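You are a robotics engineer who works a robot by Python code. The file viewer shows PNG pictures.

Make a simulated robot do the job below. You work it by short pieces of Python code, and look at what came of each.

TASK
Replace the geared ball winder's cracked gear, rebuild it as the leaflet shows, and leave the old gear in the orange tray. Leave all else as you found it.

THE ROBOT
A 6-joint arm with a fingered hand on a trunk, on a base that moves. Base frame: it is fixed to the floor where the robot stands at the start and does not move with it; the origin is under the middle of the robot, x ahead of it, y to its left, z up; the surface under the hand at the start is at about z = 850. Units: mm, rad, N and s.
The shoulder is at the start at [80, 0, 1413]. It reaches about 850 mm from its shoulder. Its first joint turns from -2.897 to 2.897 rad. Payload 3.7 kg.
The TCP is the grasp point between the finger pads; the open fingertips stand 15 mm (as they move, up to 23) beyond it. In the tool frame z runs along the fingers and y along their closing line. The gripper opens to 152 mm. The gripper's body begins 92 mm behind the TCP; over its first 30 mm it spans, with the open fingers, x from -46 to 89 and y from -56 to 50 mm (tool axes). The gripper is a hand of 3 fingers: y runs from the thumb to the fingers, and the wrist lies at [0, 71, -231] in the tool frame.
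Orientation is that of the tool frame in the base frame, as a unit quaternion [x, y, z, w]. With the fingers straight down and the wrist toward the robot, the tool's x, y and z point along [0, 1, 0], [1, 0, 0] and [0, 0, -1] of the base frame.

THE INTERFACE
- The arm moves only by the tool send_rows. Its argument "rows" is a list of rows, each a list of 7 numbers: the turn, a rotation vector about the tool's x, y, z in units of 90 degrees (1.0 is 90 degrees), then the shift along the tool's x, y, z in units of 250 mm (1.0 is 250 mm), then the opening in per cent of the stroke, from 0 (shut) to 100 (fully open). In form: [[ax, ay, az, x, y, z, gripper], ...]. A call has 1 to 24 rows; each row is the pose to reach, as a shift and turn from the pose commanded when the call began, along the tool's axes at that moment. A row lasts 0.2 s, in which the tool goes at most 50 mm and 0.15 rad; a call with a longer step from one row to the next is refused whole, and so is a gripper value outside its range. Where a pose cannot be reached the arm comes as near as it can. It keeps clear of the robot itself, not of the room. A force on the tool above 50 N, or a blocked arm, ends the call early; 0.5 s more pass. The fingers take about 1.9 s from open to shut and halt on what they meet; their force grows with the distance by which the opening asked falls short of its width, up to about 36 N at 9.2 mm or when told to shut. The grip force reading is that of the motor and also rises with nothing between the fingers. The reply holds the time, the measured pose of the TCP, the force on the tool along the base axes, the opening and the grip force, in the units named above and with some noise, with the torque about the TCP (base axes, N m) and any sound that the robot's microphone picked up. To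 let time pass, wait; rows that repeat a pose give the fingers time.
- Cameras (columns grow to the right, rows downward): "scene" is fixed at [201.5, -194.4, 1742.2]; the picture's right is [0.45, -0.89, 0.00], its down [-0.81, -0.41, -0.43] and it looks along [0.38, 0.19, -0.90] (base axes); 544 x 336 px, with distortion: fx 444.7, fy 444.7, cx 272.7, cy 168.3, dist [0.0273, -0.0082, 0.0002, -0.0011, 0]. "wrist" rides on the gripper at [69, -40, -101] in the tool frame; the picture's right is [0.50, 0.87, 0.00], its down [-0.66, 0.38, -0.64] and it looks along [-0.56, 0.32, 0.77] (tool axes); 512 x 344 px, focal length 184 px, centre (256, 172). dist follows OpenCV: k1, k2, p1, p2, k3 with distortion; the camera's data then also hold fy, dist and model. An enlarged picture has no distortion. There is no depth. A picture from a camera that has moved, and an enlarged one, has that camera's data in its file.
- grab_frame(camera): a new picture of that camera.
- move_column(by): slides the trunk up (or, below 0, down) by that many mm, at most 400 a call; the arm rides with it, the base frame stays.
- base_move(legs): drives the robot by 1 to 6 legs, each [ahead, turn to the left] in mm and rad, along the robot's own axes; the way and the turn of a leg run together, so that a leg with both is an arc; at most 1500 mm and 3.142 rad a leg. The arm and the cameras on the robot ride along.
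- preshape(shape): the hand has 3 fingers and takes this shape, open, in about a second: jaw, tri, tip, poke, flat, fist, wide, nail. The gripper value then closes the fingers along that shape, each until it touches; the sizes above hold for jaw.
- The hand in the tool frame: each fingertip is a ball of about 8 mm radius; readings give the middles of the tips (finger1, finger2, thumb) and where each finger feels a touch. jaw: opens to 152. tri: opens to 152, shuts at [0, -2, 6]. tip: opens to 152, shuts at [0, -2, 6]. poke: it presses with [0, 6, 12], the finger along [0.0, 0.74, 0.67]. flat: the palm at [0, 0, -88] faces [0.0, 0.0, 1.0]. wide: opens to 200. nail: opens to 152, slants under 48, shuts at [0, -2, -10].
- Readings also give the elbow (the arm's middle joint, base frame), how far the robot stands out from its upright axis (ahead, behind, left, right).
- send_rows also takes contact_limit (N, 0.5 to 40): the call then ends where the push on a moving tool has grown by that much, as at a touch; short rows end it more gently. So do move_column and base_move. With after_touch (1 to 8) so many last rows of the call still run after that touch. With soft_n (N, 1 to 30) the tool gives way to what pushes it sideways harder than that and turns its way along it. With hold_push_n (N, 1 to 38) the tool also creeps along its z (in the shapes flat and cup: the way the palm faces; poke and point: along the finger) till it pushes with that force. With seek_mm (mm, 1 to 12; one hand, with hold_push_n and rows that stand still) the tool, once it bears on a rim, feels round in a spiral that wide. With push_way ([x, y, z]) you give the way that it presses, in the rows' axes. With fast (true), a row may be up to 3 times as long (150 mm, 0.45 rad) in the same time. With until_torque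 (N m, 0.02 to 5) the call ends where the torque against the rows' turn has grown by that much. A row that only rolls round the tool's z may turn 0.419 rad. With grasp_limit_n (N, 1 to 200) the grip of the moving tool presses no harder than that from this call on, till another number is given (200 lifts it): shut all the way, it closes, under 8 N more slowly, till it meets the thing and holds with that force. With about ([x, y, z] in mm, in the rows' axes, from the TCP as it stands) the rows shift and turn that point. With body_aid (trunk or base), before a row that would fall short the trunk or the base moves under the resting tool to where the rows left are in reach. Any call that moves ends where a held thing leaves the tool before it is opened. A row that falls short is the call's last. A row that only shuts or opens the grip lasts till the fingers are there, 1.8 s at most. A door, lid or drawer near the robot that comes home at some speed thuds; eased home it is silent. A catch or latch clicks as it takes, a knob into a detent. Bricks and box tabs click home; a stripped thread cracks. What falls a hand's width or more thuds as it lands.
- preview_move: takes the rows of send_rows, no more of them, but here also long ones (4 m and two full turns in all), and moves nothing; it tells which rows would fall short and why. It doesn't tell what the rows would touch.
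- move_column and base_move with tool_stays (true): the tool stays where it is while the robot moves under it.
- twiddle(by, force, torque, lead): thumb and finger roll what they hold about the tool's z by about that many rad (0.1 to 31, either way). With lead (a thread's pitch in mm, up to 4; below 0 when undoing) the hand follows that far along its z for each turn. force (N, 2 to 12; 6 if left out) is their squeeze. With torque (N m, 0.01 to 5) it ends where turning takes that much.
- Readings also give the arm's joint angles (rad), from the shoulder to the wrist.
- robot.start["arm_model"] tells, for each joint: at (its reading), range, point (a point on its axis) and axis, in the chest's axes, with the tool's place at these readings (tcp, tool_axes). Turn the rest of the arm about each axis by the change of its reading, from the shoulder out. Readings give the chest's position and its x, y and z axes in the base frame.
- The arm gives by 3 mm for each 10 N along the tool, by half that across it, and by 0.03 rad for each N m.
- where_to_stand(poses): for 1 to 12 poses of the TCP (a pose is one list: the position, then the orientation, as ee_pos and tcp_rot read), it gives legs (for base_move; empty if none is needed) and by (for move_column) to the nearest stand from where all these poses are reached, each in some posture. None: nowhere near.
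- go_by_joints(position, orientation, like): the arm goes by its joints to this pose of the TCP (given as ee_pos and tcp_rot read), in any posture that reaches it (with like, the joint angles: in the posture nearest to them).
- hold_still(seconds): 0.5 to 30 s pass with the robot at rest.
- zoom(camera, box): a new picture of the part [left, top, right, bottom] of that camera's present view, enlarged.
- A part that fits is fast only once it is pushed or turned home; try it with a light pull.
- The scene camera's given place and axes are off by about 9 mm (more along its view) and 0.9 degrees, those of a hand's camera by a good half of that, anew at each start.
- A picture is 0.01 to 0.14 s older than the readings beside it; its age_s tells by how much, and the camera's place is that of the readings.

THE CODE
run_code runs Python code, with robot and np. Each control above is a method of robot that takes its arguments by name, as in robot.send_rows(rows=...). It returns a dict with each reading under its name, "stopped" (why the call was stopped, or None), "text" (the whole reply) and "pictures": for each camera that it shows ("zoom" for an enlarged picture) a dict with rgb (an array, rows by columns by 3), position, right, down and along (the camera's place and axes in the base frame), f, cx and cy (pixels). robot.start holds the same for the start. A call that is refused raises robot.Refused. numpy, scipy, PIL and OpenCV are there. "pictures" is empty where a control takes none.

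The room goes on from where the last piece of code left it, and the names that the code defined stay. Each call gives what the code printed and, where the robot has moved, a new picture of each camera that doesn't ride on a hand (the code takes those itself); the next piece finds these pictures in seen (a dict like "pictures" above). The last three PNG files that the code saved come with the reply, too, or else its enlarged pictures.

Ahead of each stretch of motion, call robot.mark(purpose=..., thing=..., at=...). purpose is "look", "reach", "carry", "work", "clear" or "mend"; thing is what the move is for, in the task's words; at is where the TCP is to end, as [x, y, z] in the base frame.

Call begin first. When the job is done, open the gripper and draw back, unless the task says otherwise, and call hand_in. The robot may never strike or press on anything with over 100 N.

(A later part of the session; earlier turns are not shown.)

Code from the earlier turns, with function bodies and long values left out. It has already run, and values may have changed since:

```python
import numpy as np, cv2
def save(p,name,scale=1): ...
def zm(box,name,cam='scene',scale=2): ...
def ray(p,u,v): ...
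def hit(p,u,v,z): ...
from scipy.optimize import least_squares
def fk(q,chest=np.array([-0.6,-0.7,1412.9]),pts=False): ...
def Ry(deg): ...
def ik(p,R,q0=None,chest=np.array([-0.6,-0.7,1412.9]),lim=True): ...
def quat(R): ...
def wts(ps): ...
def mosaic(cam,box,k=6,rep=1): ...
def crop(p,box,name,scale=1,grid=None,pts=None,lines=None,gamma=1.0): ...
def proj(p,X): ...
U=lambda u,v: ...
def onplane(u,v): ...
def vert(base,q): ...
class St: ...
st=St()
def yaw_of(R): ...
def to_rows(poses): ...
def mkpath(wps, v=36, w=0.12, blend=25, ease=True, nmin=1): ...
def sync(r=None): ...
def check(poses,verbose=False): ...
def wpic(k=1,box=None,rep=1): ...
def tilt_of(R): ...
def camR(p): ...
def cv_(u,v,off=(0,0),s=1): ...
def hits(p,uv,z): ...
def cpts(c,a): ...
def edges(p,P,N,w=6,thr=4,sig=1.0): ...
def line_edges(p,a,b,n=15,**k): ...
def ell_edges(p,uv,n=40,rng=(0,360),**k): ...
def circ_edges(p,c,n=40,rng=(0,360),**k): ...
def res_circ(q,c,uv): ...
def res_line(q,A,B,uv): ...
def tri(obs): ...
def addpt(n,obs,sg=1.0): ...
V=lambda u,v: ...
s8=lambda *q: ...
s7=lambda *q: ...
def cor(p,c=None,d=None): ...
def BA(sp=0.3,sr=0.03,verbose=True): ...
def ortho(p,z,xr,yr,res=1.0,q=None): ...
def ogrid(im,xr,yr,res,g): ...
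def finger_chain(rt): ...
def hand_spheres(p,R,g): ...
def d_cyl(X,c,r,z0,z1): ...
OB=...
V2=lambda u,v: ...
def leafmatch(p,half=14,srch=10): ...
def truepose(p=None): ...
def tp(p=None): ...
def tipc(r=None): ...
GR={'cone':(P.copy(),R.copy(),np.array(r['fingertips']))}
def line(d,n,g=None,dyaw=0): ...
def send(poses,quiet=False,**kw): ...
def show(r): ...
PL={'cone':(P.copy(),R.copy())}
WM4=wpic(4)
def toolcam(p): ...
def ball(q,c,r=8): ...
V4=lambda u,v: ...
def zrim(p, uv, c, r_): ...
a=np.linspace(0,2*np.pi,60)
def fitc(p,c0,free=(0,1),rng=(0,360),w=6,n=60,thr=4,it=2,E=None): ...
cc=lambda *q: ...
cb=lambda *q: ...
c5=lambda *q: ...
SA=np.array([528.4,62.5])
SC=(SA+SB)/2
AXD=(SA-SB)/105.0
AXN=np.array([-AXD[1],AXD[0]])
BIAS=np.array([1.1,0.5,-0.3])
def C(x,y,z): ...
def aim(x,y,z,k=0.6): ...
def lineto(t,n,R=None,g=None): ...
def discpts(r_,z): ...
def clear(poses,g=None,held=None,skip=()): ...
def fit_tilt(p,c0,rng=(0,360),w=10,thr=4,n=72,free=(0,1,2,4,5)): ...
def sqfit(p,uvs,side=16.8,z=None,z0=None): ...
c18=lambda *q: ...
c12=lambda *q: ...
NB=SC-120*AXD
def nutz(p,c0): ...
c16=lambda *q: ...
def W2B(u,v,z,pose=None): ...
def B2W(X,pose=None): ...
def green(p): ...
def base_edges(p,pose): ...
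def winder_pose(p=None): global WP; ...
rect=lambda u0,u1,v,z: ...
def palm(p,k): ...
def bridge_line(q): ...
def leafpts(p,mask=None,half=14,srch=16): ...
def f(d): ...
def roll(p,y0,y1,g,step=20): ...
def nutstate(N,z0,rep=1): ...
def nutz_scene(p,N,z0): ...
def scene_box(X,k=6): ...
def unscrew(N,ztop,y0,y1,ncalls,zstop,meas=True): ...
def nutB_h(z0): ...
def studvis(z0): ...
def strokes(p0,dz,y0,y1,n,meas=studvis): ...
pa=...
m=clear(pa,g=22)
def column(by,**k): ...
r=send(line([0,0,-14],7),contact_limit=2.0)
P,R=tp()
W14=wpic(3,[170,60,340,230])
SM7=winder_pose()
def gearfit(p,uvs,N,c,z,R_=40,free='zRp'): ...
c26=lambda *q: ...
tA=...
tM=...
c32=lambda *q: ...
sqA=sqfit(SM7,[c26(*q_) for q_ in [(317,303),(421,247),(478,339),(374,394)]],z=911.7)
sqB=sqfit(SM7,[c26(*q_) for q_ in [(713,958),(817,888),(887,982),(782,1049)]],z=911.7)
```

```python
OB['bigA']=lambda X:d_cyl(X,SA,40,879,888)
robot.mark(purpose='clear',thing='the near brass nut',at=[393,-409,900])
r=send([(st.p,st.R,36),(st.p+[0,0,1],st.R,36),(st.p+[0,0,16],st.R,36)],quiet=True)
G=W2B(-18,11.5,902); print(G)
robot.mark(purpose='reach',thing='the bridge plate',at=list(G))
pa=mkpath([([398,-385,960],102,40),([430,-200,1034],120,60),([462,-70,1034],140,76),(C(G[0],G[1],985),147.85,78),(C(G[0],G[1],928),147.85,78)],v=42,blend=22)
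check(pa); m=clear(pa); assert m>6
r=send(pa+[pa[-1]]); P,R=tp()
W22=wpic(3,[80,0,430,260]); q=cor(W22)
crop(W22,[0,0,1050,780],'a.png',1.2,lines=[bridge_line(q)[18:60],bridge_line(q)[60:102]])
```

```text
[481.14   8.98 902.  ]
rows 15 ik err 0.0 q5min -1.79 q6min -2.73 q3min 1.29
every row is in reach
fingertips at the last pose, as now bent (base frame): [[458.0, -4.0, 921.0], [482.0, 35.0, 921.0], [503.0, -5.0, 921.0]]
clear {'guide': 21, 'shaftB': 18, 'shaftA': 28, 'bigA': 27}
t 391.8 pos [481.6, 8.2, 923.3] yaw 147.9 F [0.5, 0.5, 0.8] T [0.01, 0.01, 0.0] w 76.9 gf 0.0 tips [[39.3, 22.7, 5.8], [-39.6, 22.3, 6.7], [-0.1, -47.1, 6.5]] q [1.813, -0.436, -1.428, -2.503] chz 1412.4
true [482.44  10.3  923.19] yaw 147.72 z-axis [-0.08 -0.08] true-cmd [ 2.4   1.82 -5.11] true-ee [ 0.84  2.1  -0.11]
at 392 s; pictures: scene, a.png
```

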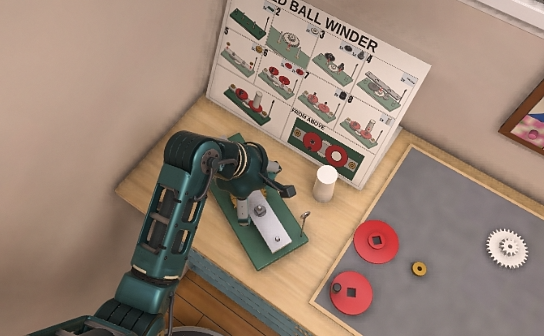

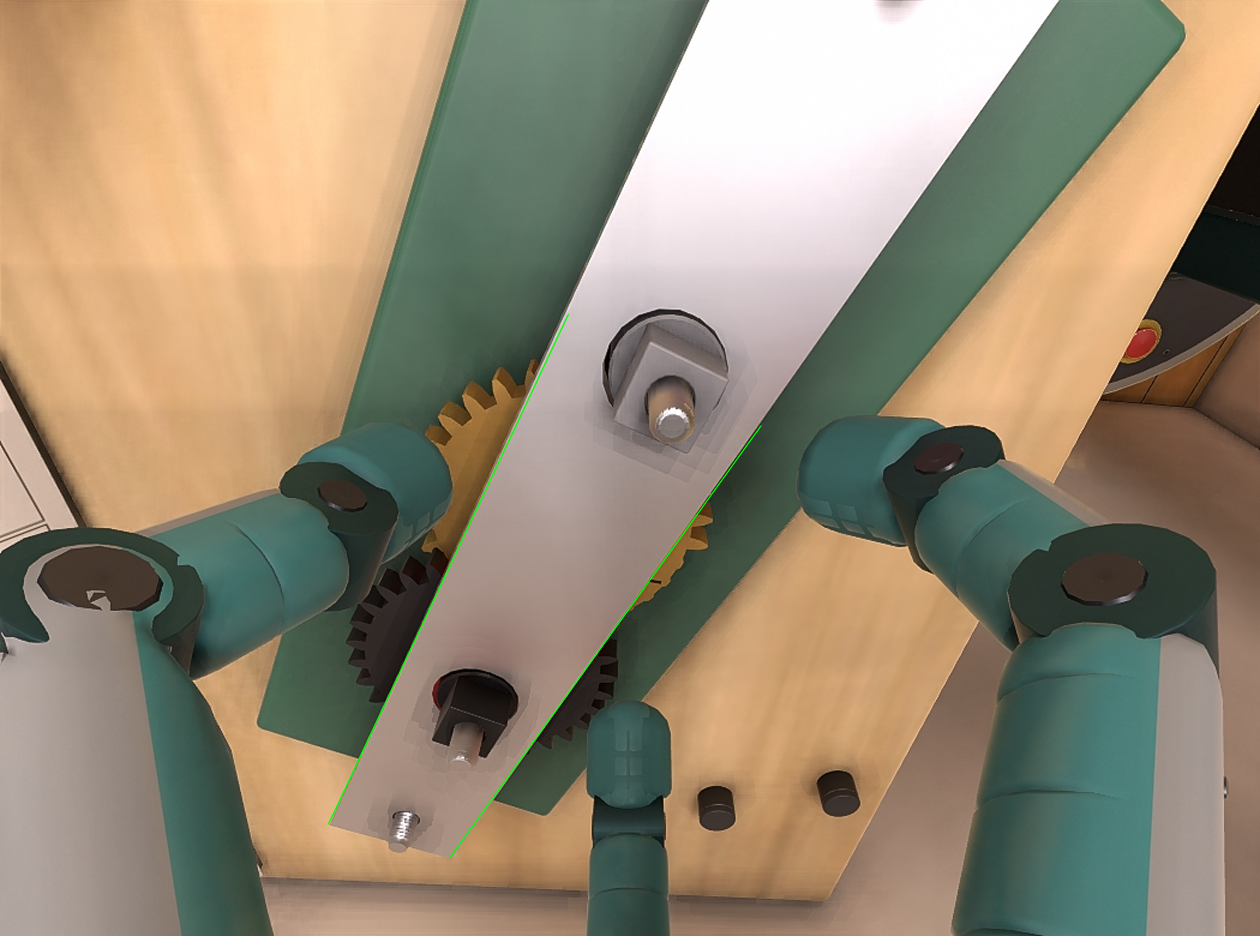

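```python
def est():
    P,R=truepose(); return 0.6*P+0.4*(np.array(st.r['ee_pos'])+[1.1,0.5,-0.7])
def resync(): st.p=est()-BIAS
resync()
r=send(lineto(C(*G),4,g=76),contact_limit=3.5); P,R=tp(); assert not r['stopped']
d=G-est(); print(d)
t0=st.p+np.clip(d,-2,2)*0.7
r=send([(t0,st.R,70),(t0,st.R,0),(t0,st.R,0),(t0,st.R,0)],grasp_limit_n=18); P,R=tp()
W23=wpic(3,[80,0,430,260]); q=cor(W23)
crop(W23,[0,0,1050,780],'a.png',1.2,lines=[bridge_line(q)[18:60],bridge_line(q)[60:102]])
```

```text
t 393.1 pos [479.9, 8.1, 904.7] yaw 147.9 F [-0.8, 1.4, 0.0] T [-0.01, 0.0, -0.03] w 76.9 gf 0.0 tips [[39.3, 22.7, 5.8], [-39.6, 22.3, 6.7], [-0.1, -47.1, 6.5]] q [1.766, -0.44, -1.367, -2.477] chz 1412.4
true [481.83   8.46 904.11] yaw 147.77 z-axis [ 0.07 -0.21] true-cmd [ 1.79 -0.02  1.81] true-ee [ 1.93  0.36 -0.59]
[-0.36  0.47 -2.06]
t 395.2 pos [479.2, 8.9, 903.5] yaw 147.8 F [-1.3, 2.8, -0.7] T [0.04, 0.04, 0.1] w 54.4 gf 0.1 tips [[28.5, 15.7, 5.6], [-24.7, 14.5, 8.4], [-1.1, -43.7, 8.0]] q [1.768, -0.44, -1.365, -2.475] chz 1412.0
   | mean force: [-1.4, 1.31, 0.34]
   | touch: [-, [-23.4, 6.5, 7.9], [0.0, -37.0, 6.8]]
true [479.25   8.71 903.92] yaw 147.92 z-axis [ 0.08 -0.13] true-cmd [-0.54 -0.1   3.02] true-ee [ 0.05 -0.19  0.42]
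at 395 s; pictures: scene, a.png
```

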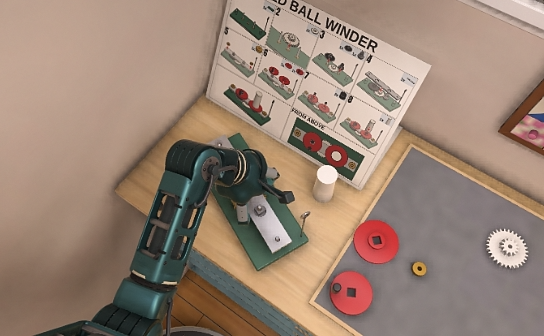

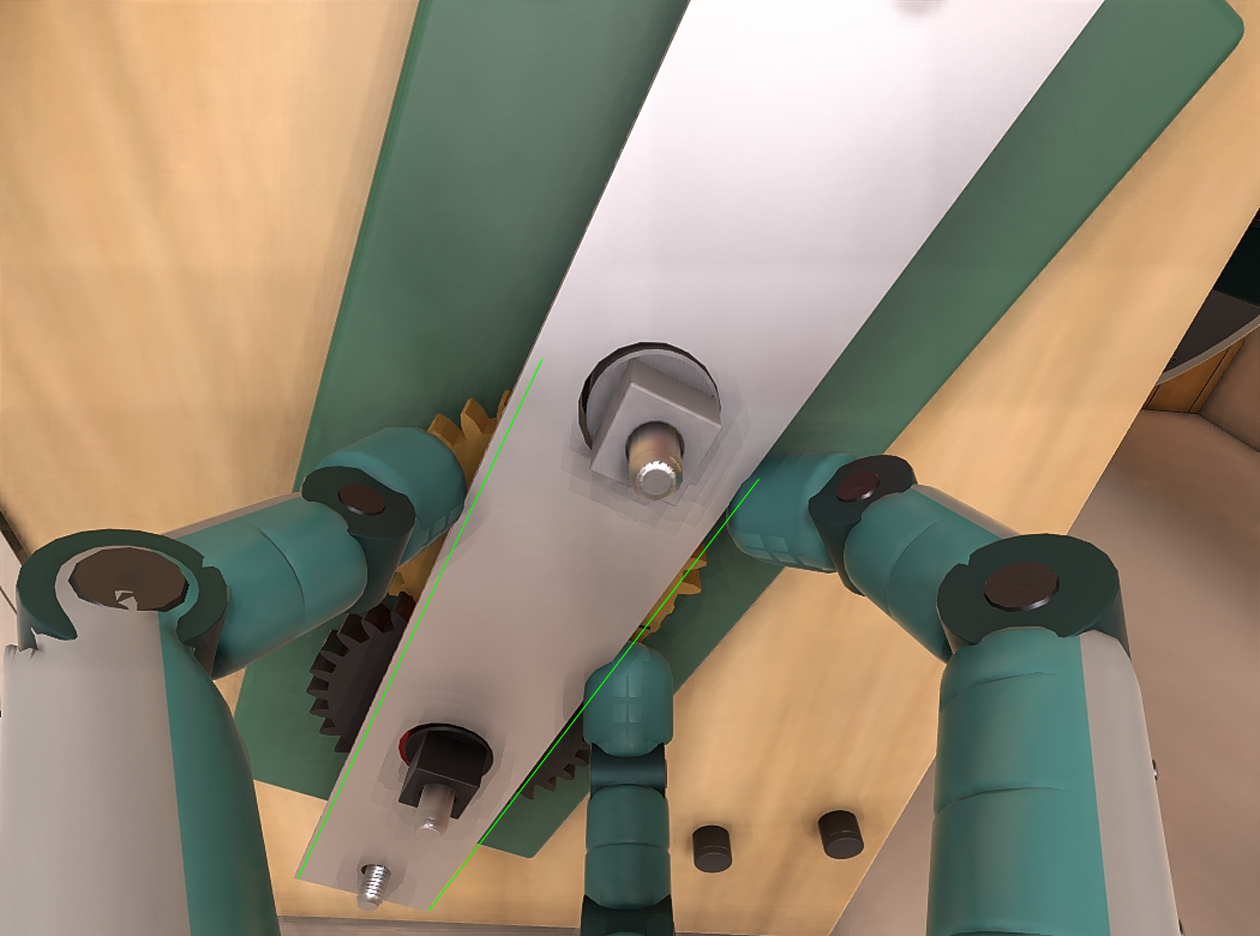

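```python
r=send([(st.p,st.R,0)]*5,grasp_limit_n=18); P,R=tp()
W23=wpic(3,[80,0,430,260]); q=cor(W23)
crop(W23,[0,0,1050,780],'a.png',1.2,lines=[bridge_line(q)[18:60],bridge_line(q)[60:102]])
```

```text
t 396.7 pos [475.2, 10.7, 904.3] yaw 148.2 F [-7.9, 7.2, 0.1] T [0.0, 0.02, 0.12] w 50.9 gf 17.7 tips [[15.6, 8.3, 1.2], [-15.5, 8.8, 6.5], [0.7, -46.6, 6.1]] q [1.772, -0.435, -1.368, -2.48] chz 1412.2
   | mean force: [-4.91, 5.03, 0.47]
   | touch: [[15.8, 3.9, 7.8], [-14.5, 2.5, 5.5], [0.3, -40.1, 6.6]]
true [475.63  12.57 902.82] yaw 148.18 z-axis [-0.35 -0.05] true-cmd [-4.15  3.76  1.92] true-ee [ 0.43  1.87 -1.48]
at 397 s; pictures: scene, a.png
```

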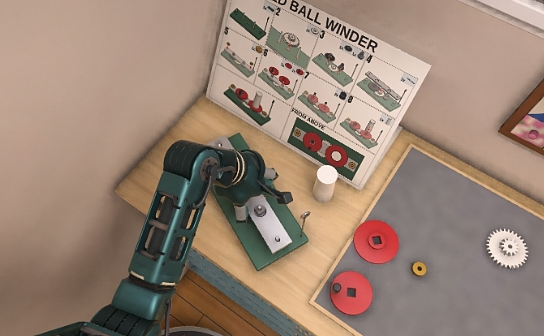

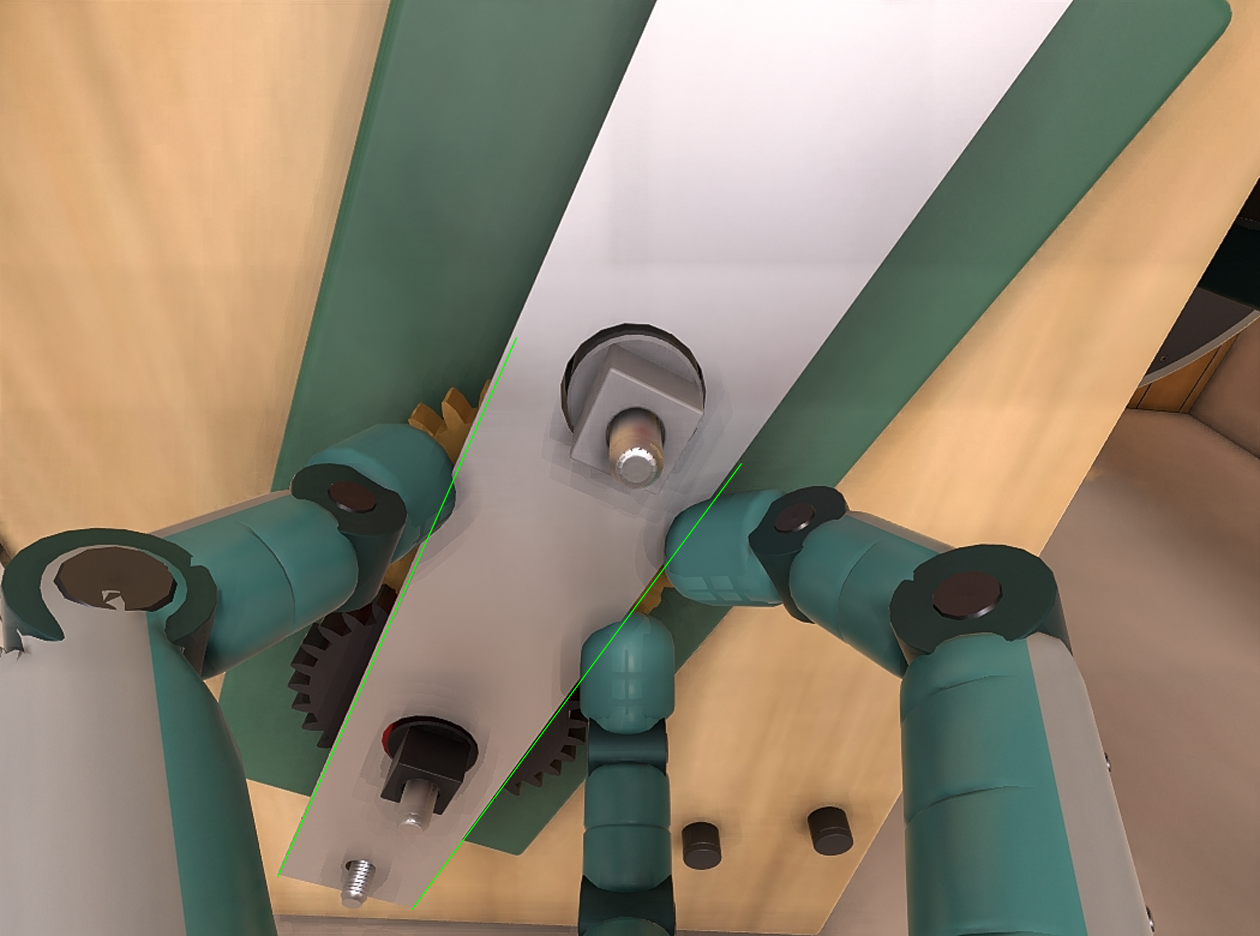

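```python
robot.mark(purpose='mend',thing='the bridge plate: fingers slid along its edge, grip with a set opening',at=list(W2B(-18,10.3,901.3)))
r=send([(st.p,st.R,70),(st.p,st.R,70)]); P,R=tp()
G=W2B(-18,10.5,901.3); d=G-est(); print(d)
t0=st.p+d*0.9
r=send([(t0,st.R,70),(t0,st.R,70)],contact_limit=4); P,R=tp()
W23=wpic(3,[80,0,430,260]); q=cor(W23)
crop(W23,[0,0,1050,780],'a.png',1.2,lines=[bridge_line(q)[18:60],bridge_line(q)[60:102]])
```

```text
t 399.2 pos [475.3, 10.8, 904.1] yaw 148.2 F [0.4, -0.3, 0.1] T [0.0, 0.0, -0.02] w 74.5 gf 0.0 tips [[36.4, 21.4, 5.2], [-37.8, 21.9, 6.3], [0.3, -48.7, 5.4]] q [1.777, -0.438, -1.372, -2.477] chz 1413.0
   | mean force: [-0.91, 0.4, 0.15]
   | touch: [-, -, [0.3, -39.5, 5.7]]
true [475.9   12.65 902.5 ] yaw 148.16 z-axis [-0.32 -0.06] true-cmd [-3.88  3.84  1.6 ] true-ee [ 0.6   1.85 -1.6 ]
[ 5.88 -3.6  -1.56]
t 400.2 pos [482.8, 4.0, 903.1] yaw 147.7 F [-0.5, 0.4, -0.9] T [0.0, 0.0, 0.0] w 69.7 gf 0.0 tips [[36.4, 21.4, 5.2], [-37.8, 21.9, 6.3], [-0.5, -42.8, 6.3]] q [1.756, -0.426, -1.353, -2.485] chz 1413.0
   | touch: [-, [-38.0, 14.0, 6.1], -]
true [483.29   5.1  901.82] yaw 147.69 z-axis [0.09 0.15] true-cmd [-1.79 -0.47  2.32] true-ee [ 0.49  1.1  -1.28]
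at 400 s; pictures: scene, a.png
```

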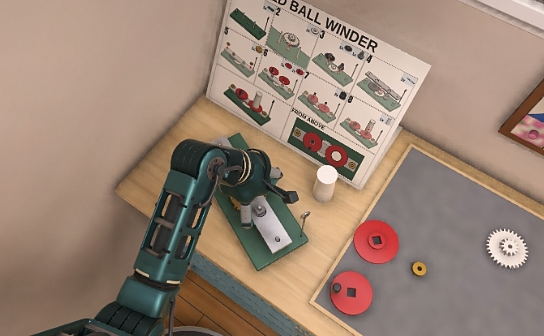

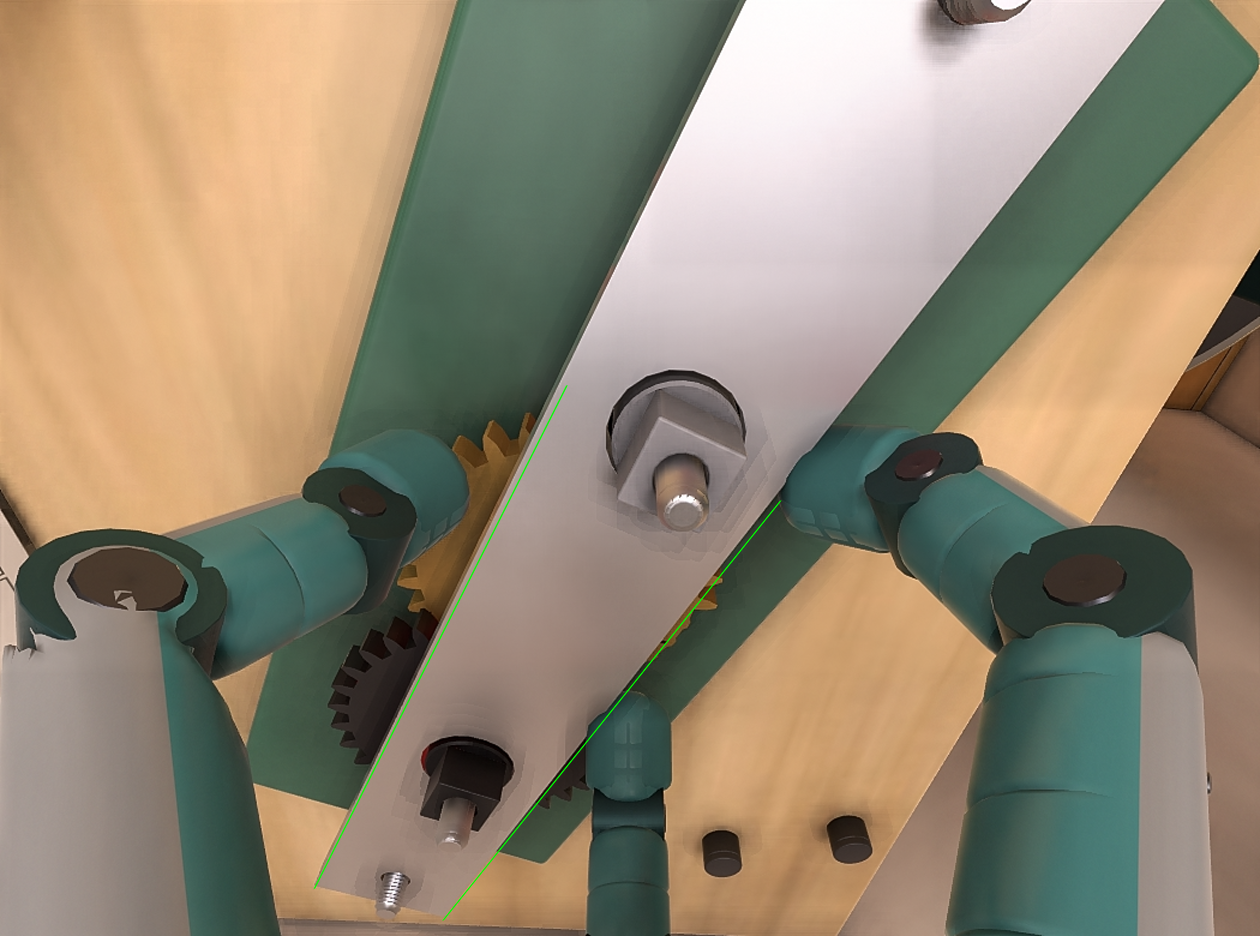

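```python
resync(); t0=st.p+np.r_[AXN*2.4,-0.4]
r=send([(t0,st.R,64),(t0,st.R,56),(t0,st.R,56),(t0,st.R,56),(t0,st.R,56)],grasp_limit_n=25); P,R=tp(); print(B2W(P))
W23=wpic(3,[80,0,430,260]); q=cor(W23)
crop(W23,[0,0,1050,780],'a.png',1.2,lines=[bridge_line(q)[18:60],bridge_line(q)[60:102]])
```

```text
t 401.9 pos [479.4, 6.9, 904.1] yaw 147.7 F [-2.9, 1.8, 1.2] T [-0.02, -0.02, 0.04] w 58.1 gf 9.9 tips [[25.4, 15.6, 4.3], [-26.0, 15.5, 4.1], [-0.6, -41.3, 6.0]] q [1.761, -0.429, -1.358, -2.478] chz 1411.8
   | mean force: [-4.76, 3.09, 1.16]
   | touch: [[25.4, 9.8, 4.1], [-26.2, 8.9, 4.0], [0.5, -34.3, 6.6]]
true [480.14   7.82 903.18] yaw 147.83 z-axis [-0.05  0.27] true-cmd [-0.26  2.19  1.23] true-ee [ 0.74  0.92 -0.92]
[-19.51  11.73]
at 402 s; pictures: scene, a.png
```

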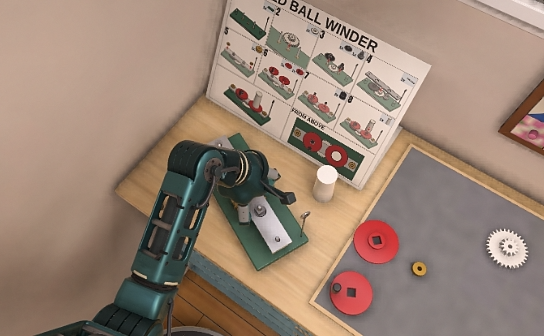

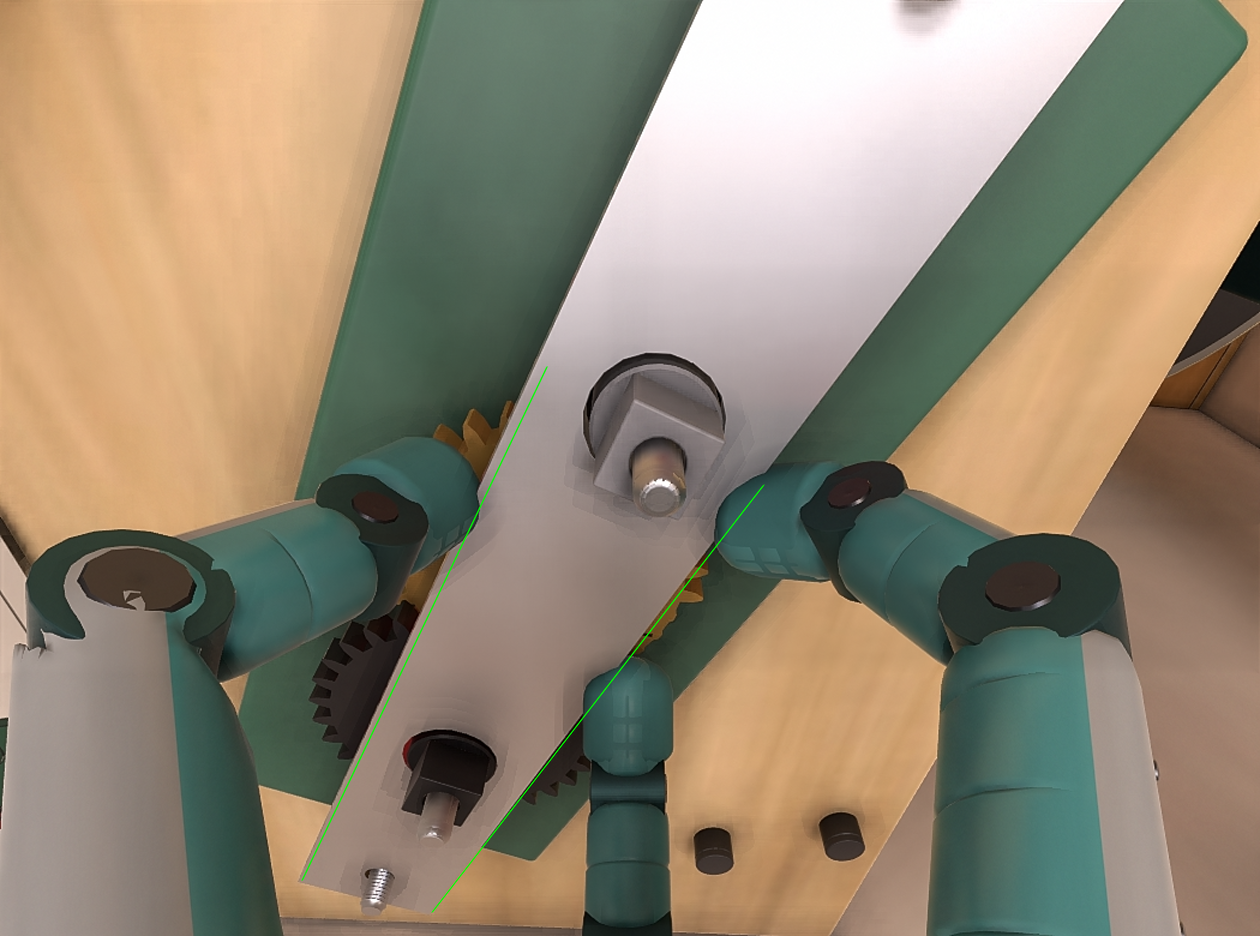

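```python
G=W2B(-5,22.5,899.5)
robot.mark(purpose='mend',thing='the bridge plate: grip lower, fingers side by side',at=list(G))
resync(); p0=st.p.copy(); t1=C(*G)
r=send([(p0,st.R,98),(p0+(t1-p0)*[.5,.5,0],st.R,98),(p0+(t1-p0)*[1,1,0.3],st.R,98),(t1,Ry(147.85),98),(t1,Ry(147.85),98)],contact_limit=4); P,R=tp(); print(B2W(est()),est()[2])
W23=wpic(3,[80,0,430,260]); q=cor(W23)
crop(W23,[0,0,1050,780],'a.png',1.2,lines=[bridge_line(q)[18:60],bridge_line(q)[60:102]])
```

```text
t 405.2 pos [480.2, 25.5, 899.3] yaw 147.7 F [-0.4, -1.2, 0.4] T [0.04, -0.02, -0.01] w 96.3 gf 0.2 tips [[48.7, 27.3, 6.8], [-49.1, 28.0, 5.8], [-0.6, -57.1, 6.3]] q [1.738, -0.459, -1.363, -2.424] chz 1411.3
true [480.58  26.01 898.3 ] yaw 147.79 z-axis [0.05 0.21] true-cmd [ 2.94  0.67 -1.5 ] true-ee [ 0.38  0.51 -1.  ]
[-3.73 20.79] 898.4185529875006
at 405 s; pictures: scene, a.png
```

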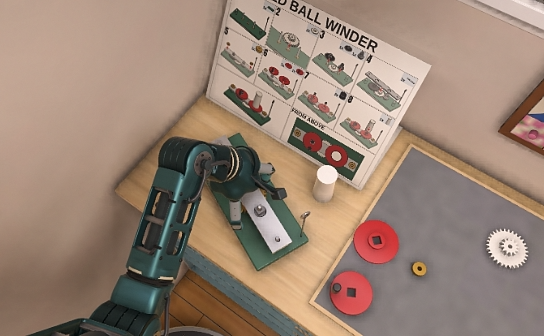

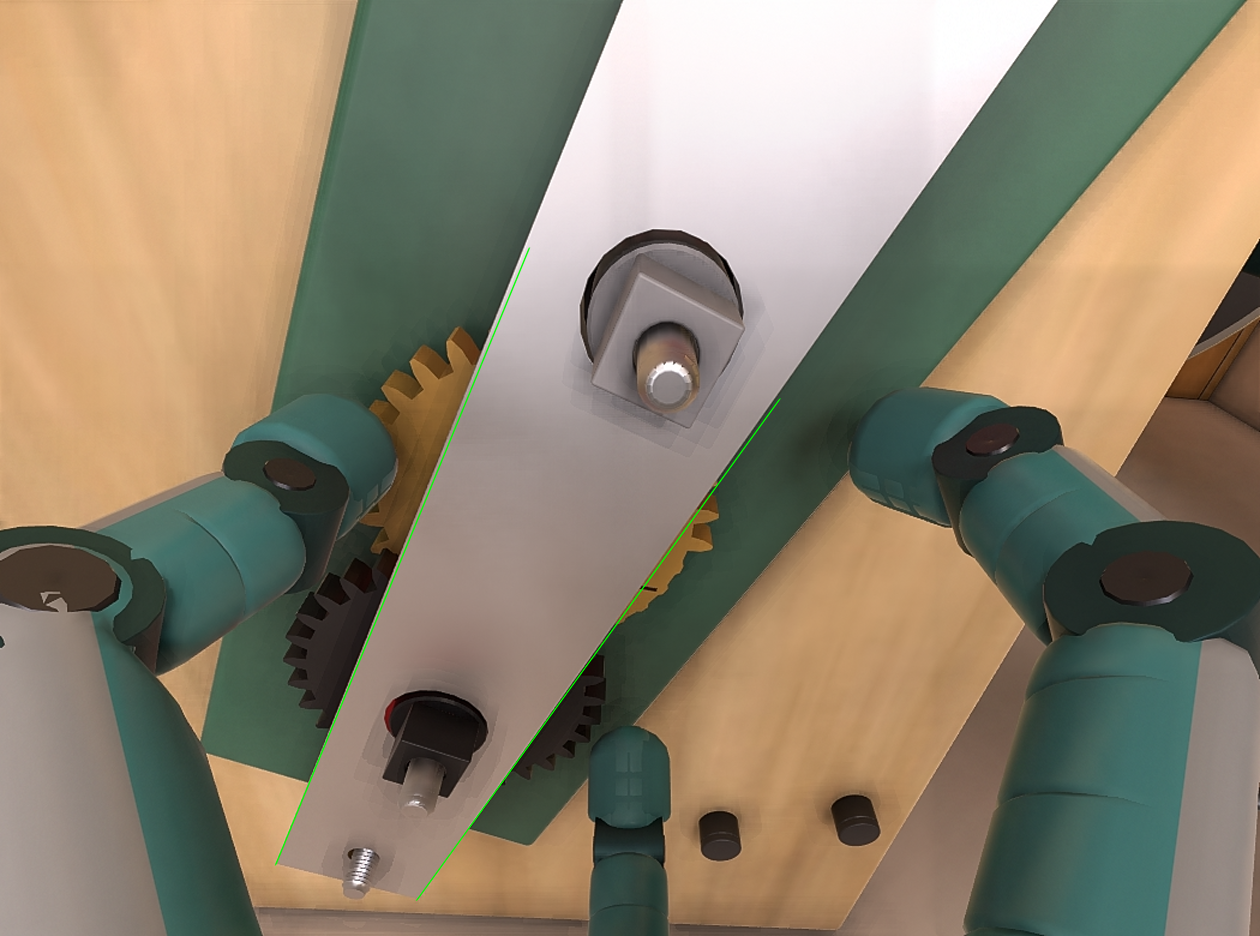

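```python
t0=st.p+np.r_[AXN*1.2-AXD*0.8,0.5]
r=send([(t0,st.R,90)]+[(t0,st.R,0)]*10,grasp_limit_n=18); P,R=tp(); print(B2W(est()),est()[2])
W23=wpic(3,[80,0,430,260]); q=cor(W23)
crop(W23,[0,0,1050,780],'a.png',1.2,lines=[bridge_line(q)[18:60],bridge_line(q)[60:102]])
```

```text
t 410.9 pos [477.2, 25.6, 899.8] yaw 147.7 F [-3.4, 3.3, -0.1] T [0.01, 0.0, 0.06] w 44.4 gf 18.3 tips [[6.2, 4.1, 4.2], [-5.5, 3.6, 5.3], [0.5, -50.6, 5.8]] q [1.744, -0.457, -1.365, -2.426] chz 1411.9
   | mean force: [-2.88, 2.89, 0.03]
   | touch: [[4.0, 0.2, 3.3], [-4.3, 0.2, 4.9], [0.9, -46.1, 5.7]]
true [478.34  26.49 897.36] yaw 147.81 z-axis [0.05 0.26] true-cmd [ 2.14  1.19 -2.94] true-ee [ 1.14  0.89 -2.44]
[-4.8  23.11] 898.0579579927256
at 411 s; pictures: scene, a.png
```

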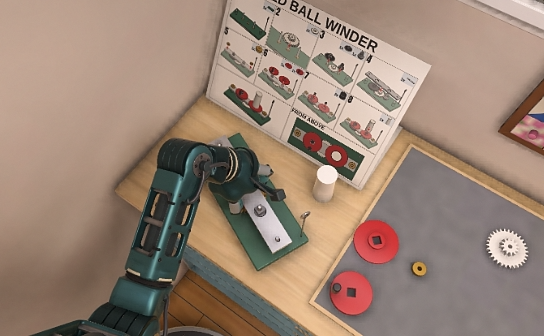

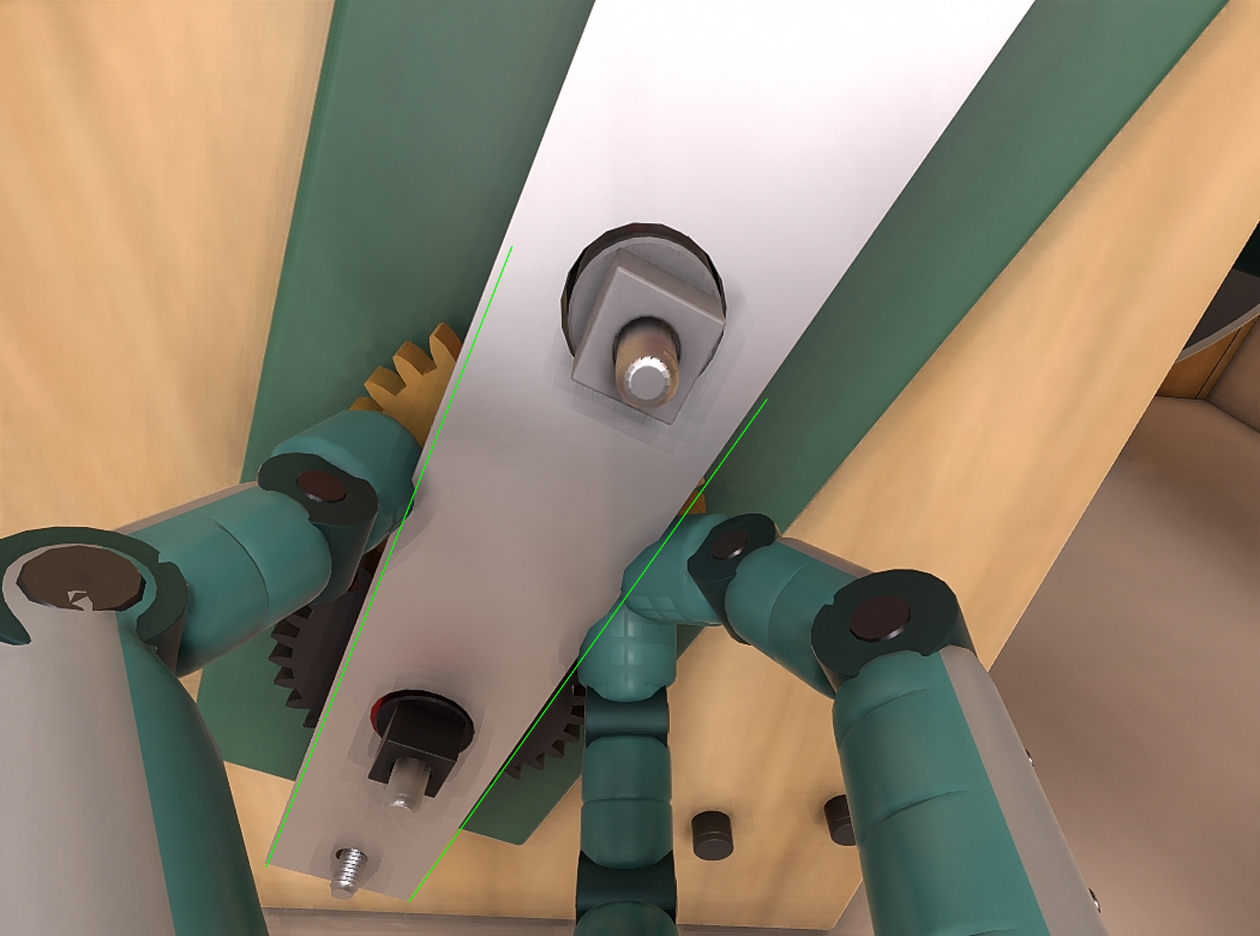

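```python
GR['bridge']=(P.copy(),R.copy(),np.array(r['fingertips']))
robot.mark(purpose='work',thing='lift the bridge plate off its studs',at=list(W2B(-5,23,938)))
t0=st.p+np.r_[AXN*1.0,0]
r=send([(t0+[0,0,z],st.R,0) for z in (1,4,8,12,16)],contact_limit=10); P,R=tp()
W24=wpic(3,[80,0,430,260]); q=cor(W24)
bl=lambda q,z,du=0:proj(q,W2B(np.r_[np.linspace(-50,137,40),np.linspace(137,-50,40)],np.r_[[21.9]*40,[-21.9]*40],z))
crop(W24,[0,0,1050,780],'a.png',1.2,lines=[bl(q,898.7+16)])
```

```text
t 412.4 pos [479.8, 25.9, 913.0] yaw 148.0 F [1.9, 1.0, -3.9] T [0.06, 0.07, 0.13] w 44.4 gf 18.0 tips [[5.7, 2.5, 3.2], [-5.2, 3.0, 5.9], [0.5, -50.6, 5.8]] q [1.789, -0.457, -1.412, -2.452] chz 1412.1
   | touch: [[3.9, -0.5, 3.9], [-3.2, 0.1, 4.8], [-0.3, -45.5, 5.8]]
true [479.14  26.61 912.96] yaw 148.08 z-axis [-0.08 -0.03] true-cmd [ 3.79  0.77 -3.34] true-ee [-0.66  0.71 -0.04]
at 412 s; pictures: scene, a.png
```

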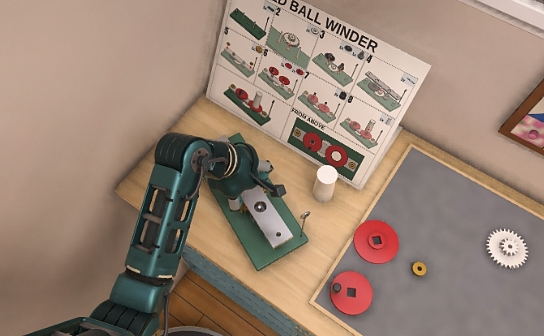

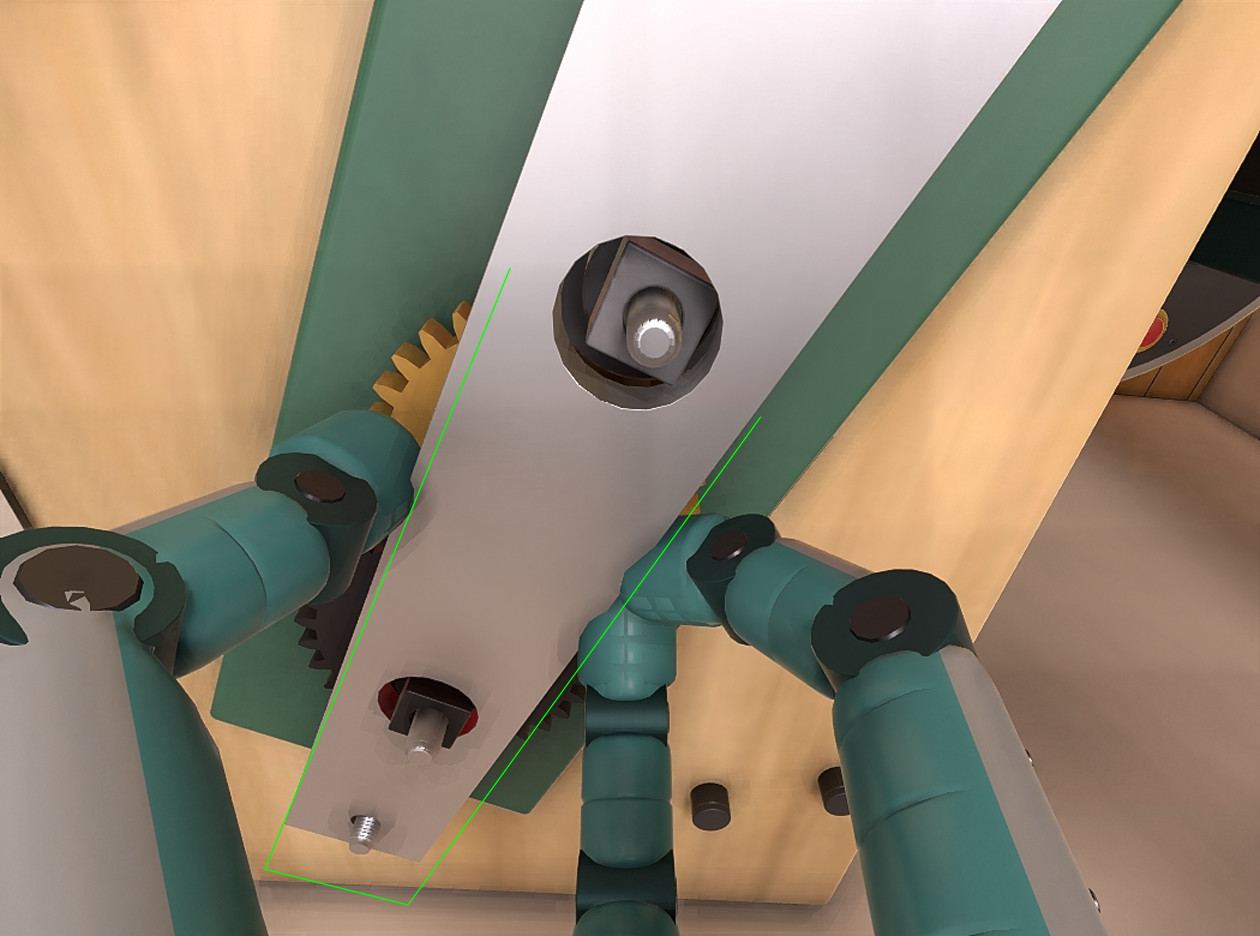

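```python
S_=mosaic('scene',[215,165,310,260]); q=cor(S_)
crop(S_,[0,0,570,570],'a.png',2,grid=50,lines=[proj(q,cpts([*NB,z,4.5],a)) for z in (910,926)])
W25=wpic(4,[230,0,400,110]); crop(W25,[0,0,680,440],'b.png',1.6)
r=robot.hold_still(seconds=0.6); st.r=r; show(r)
```

```text
t 413.0 pos [478.9, 25.2, 913.9] yaw 148.2 F [1.1, 2.8, -3.3] T [0.03, 0.07, 0.1] w 43.8 gf 18.2 tips [[6.7, 3.1, 4.3], [-5.2, 3.0, 5.9], [0.5, -50.6, 5.8]] q [1.791, -0.457, -1.414, -2.454] chz 1412.1
   | mean force: [0.97, 2.61, -2.86]
   | touch: [[4.0, 0.5, 4.2], [-3.8, -0.3, 4.7], [0.1, -46.2, 5.7]]
at 413 s; pictures: scene, a.png, b.png
```

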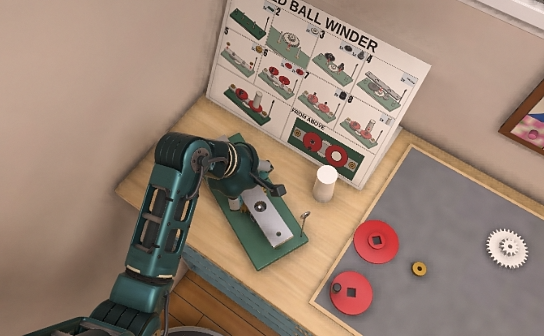

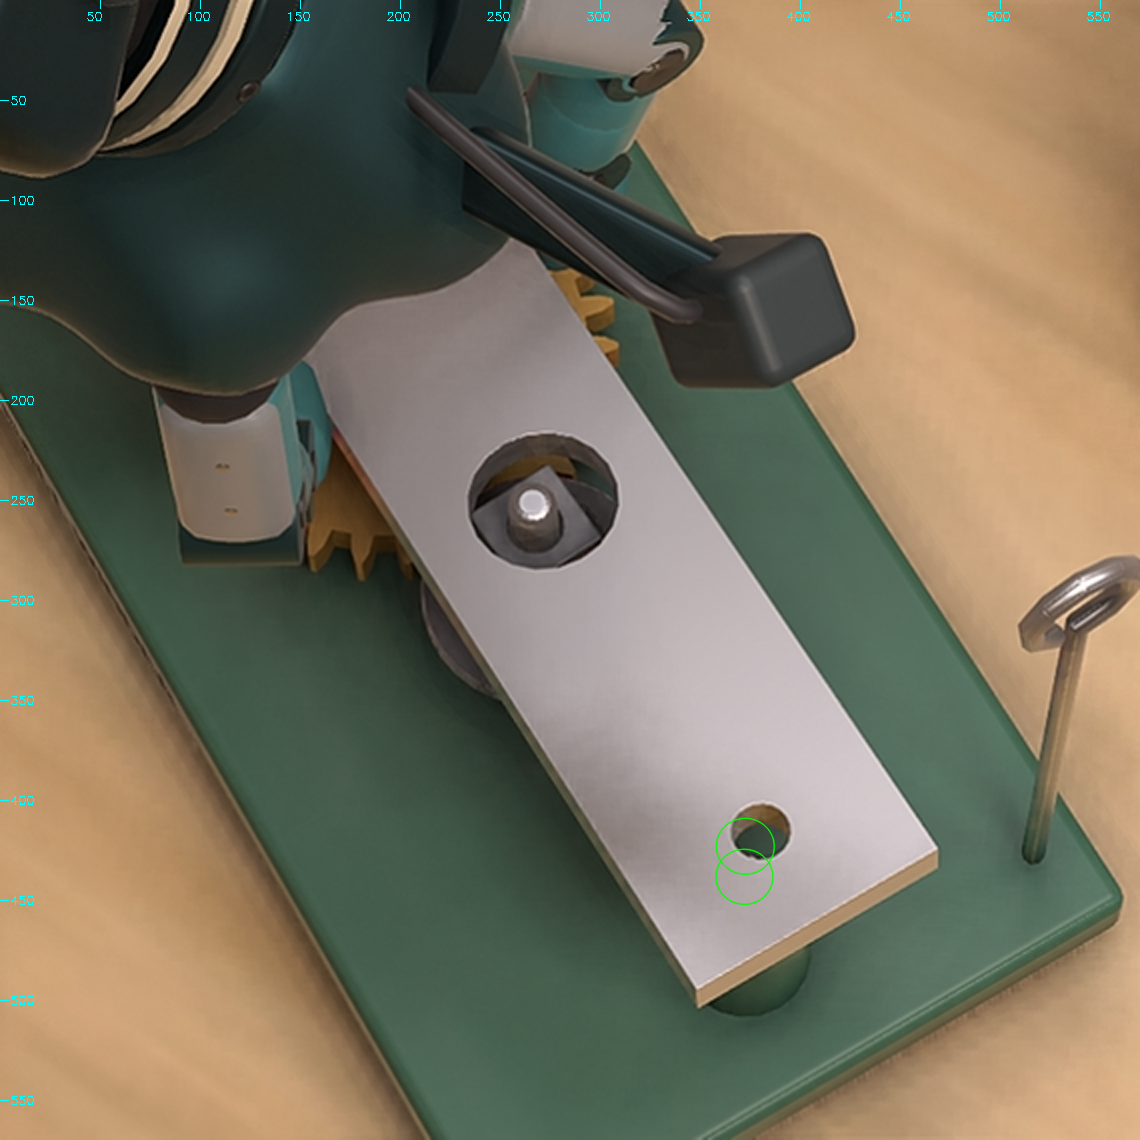

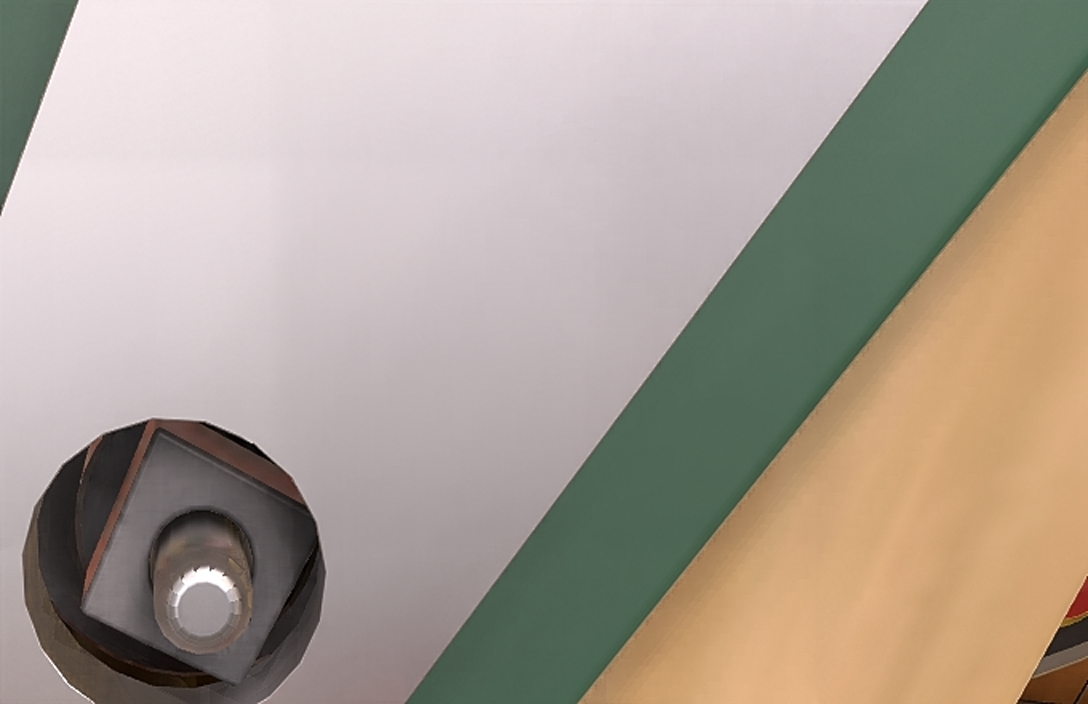

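```python
robot.mark(purpose='mend',thing='the bridge plate that pivoted in the pinch: set it back and grip it at its balance point',at=list(W2B(0,24,899.5)))
t0=st.p+np.r_[AXN*1.5+AXD*0.5,-3.5]
r=send([(t0,st.R,0)]*2,contact_limit=8); P,R=tp()
def bridgeB(z0):
    p=scene_box(np.r_[NB,z0]); q=cor(p)
    c,n,e=fitc(p,[*NB,z0,4.7],free=(0,1),w=12,thr=2,n=40)
    print('hole B uv',B2W(c[:2]),'at z',z0,n,'%.2f'%e); return p,c
S_,c=bridgeB(922); q=cor(S_); crop(S_,[150,60,400,280],'a.png',4,lines=[proj(q,cpts([*NB,z,4.5],a)) for z in (910,922)])
```

```text
t 413.9 pos [476.6, 27.0, 910.9] yaw 147.9 F [1.7, 2.3, -2.6] T [0.05, 0.04, 0.05] w 43.8 gf 18.0 tips [[6.0, 4.2, 3.5], [-5.2, 3.0, 5.9], [0.5, -50.6, 5.8]] q [1.785, -0.463, -1.407, -2.443] chz 1412.1
   | touch: [[4.4, 0.3, 3.7], [-4.1, 0.0, 4.5], [0.2, -45.3, 5.8]]
true [478.14  27.47 910.47] yaw 147.92 z-axis [-0.09 -0.16] true-cmd [ 3.79  0.41 -2.33] true-ee [ 1.54  0.47 -0.43]
hole B uv [-121.1    -0.07] at z 922 36 0.27
at 414 s; pictures: scene, a.png
```

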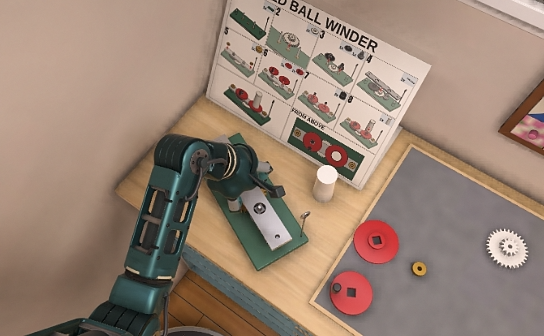

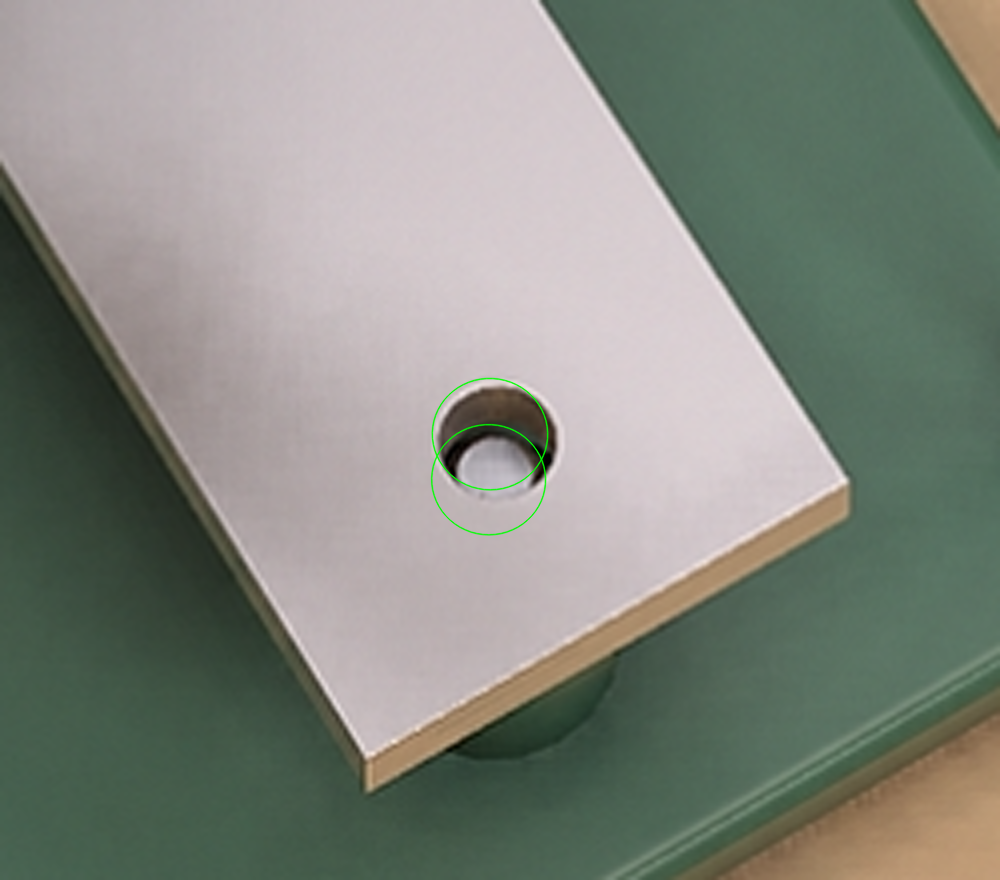

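```python
t0=st.p+np.r_[AXD*0.6,0]
r=send([(t0+[0,0,-z],st.R,0) for z in (3,6,8.5,10.5,12,13.5)],contact_limit=7); P,R=tp(); print(B2W(est()),est()[2])
S_,c=bridgeB(898.7); q=cor(S_); crop(S_,[150,60,400,280],'a.png',3)
W23=wpic(3,[80,0,430,260]); q=cor(W23)
crop(W23,[0,0,1050,780],'b.png',1.1,lines=[bl(q,898.7)])
```

```text
t 415.4 pos [478.7, 27.7, 898.6] yaw 147.9 F [-1.3, 0.0, -0.7] T [0.0, -0.01, 0.0] w 44.2 gf 18.3 tips [[5.7, 2.7, 2.7], [-5.3, 2.5, 5.6], [0.5, -50.6, 5.8]] q [1.744, -0.468, -1.365, -2.419] chz 1412.4
   | touch: [-, [-2.4, -0.4, 4.8], [0.1, -45.5, 6.1]]
true [479.29  27.03 897.53] yaw 147.91 z-axis [ 0.04 -0.12] true-cmd [ 4.62 -0.54 -1.77] true-ee [ 0.59 -0.67 -1.07]
[-3.2  22.74] 897.6791303220591
hole B uv [-119.75   -1.43] at z 898.7 33 0.16
at 415 s; pictures: scene, a.png, b.png
```

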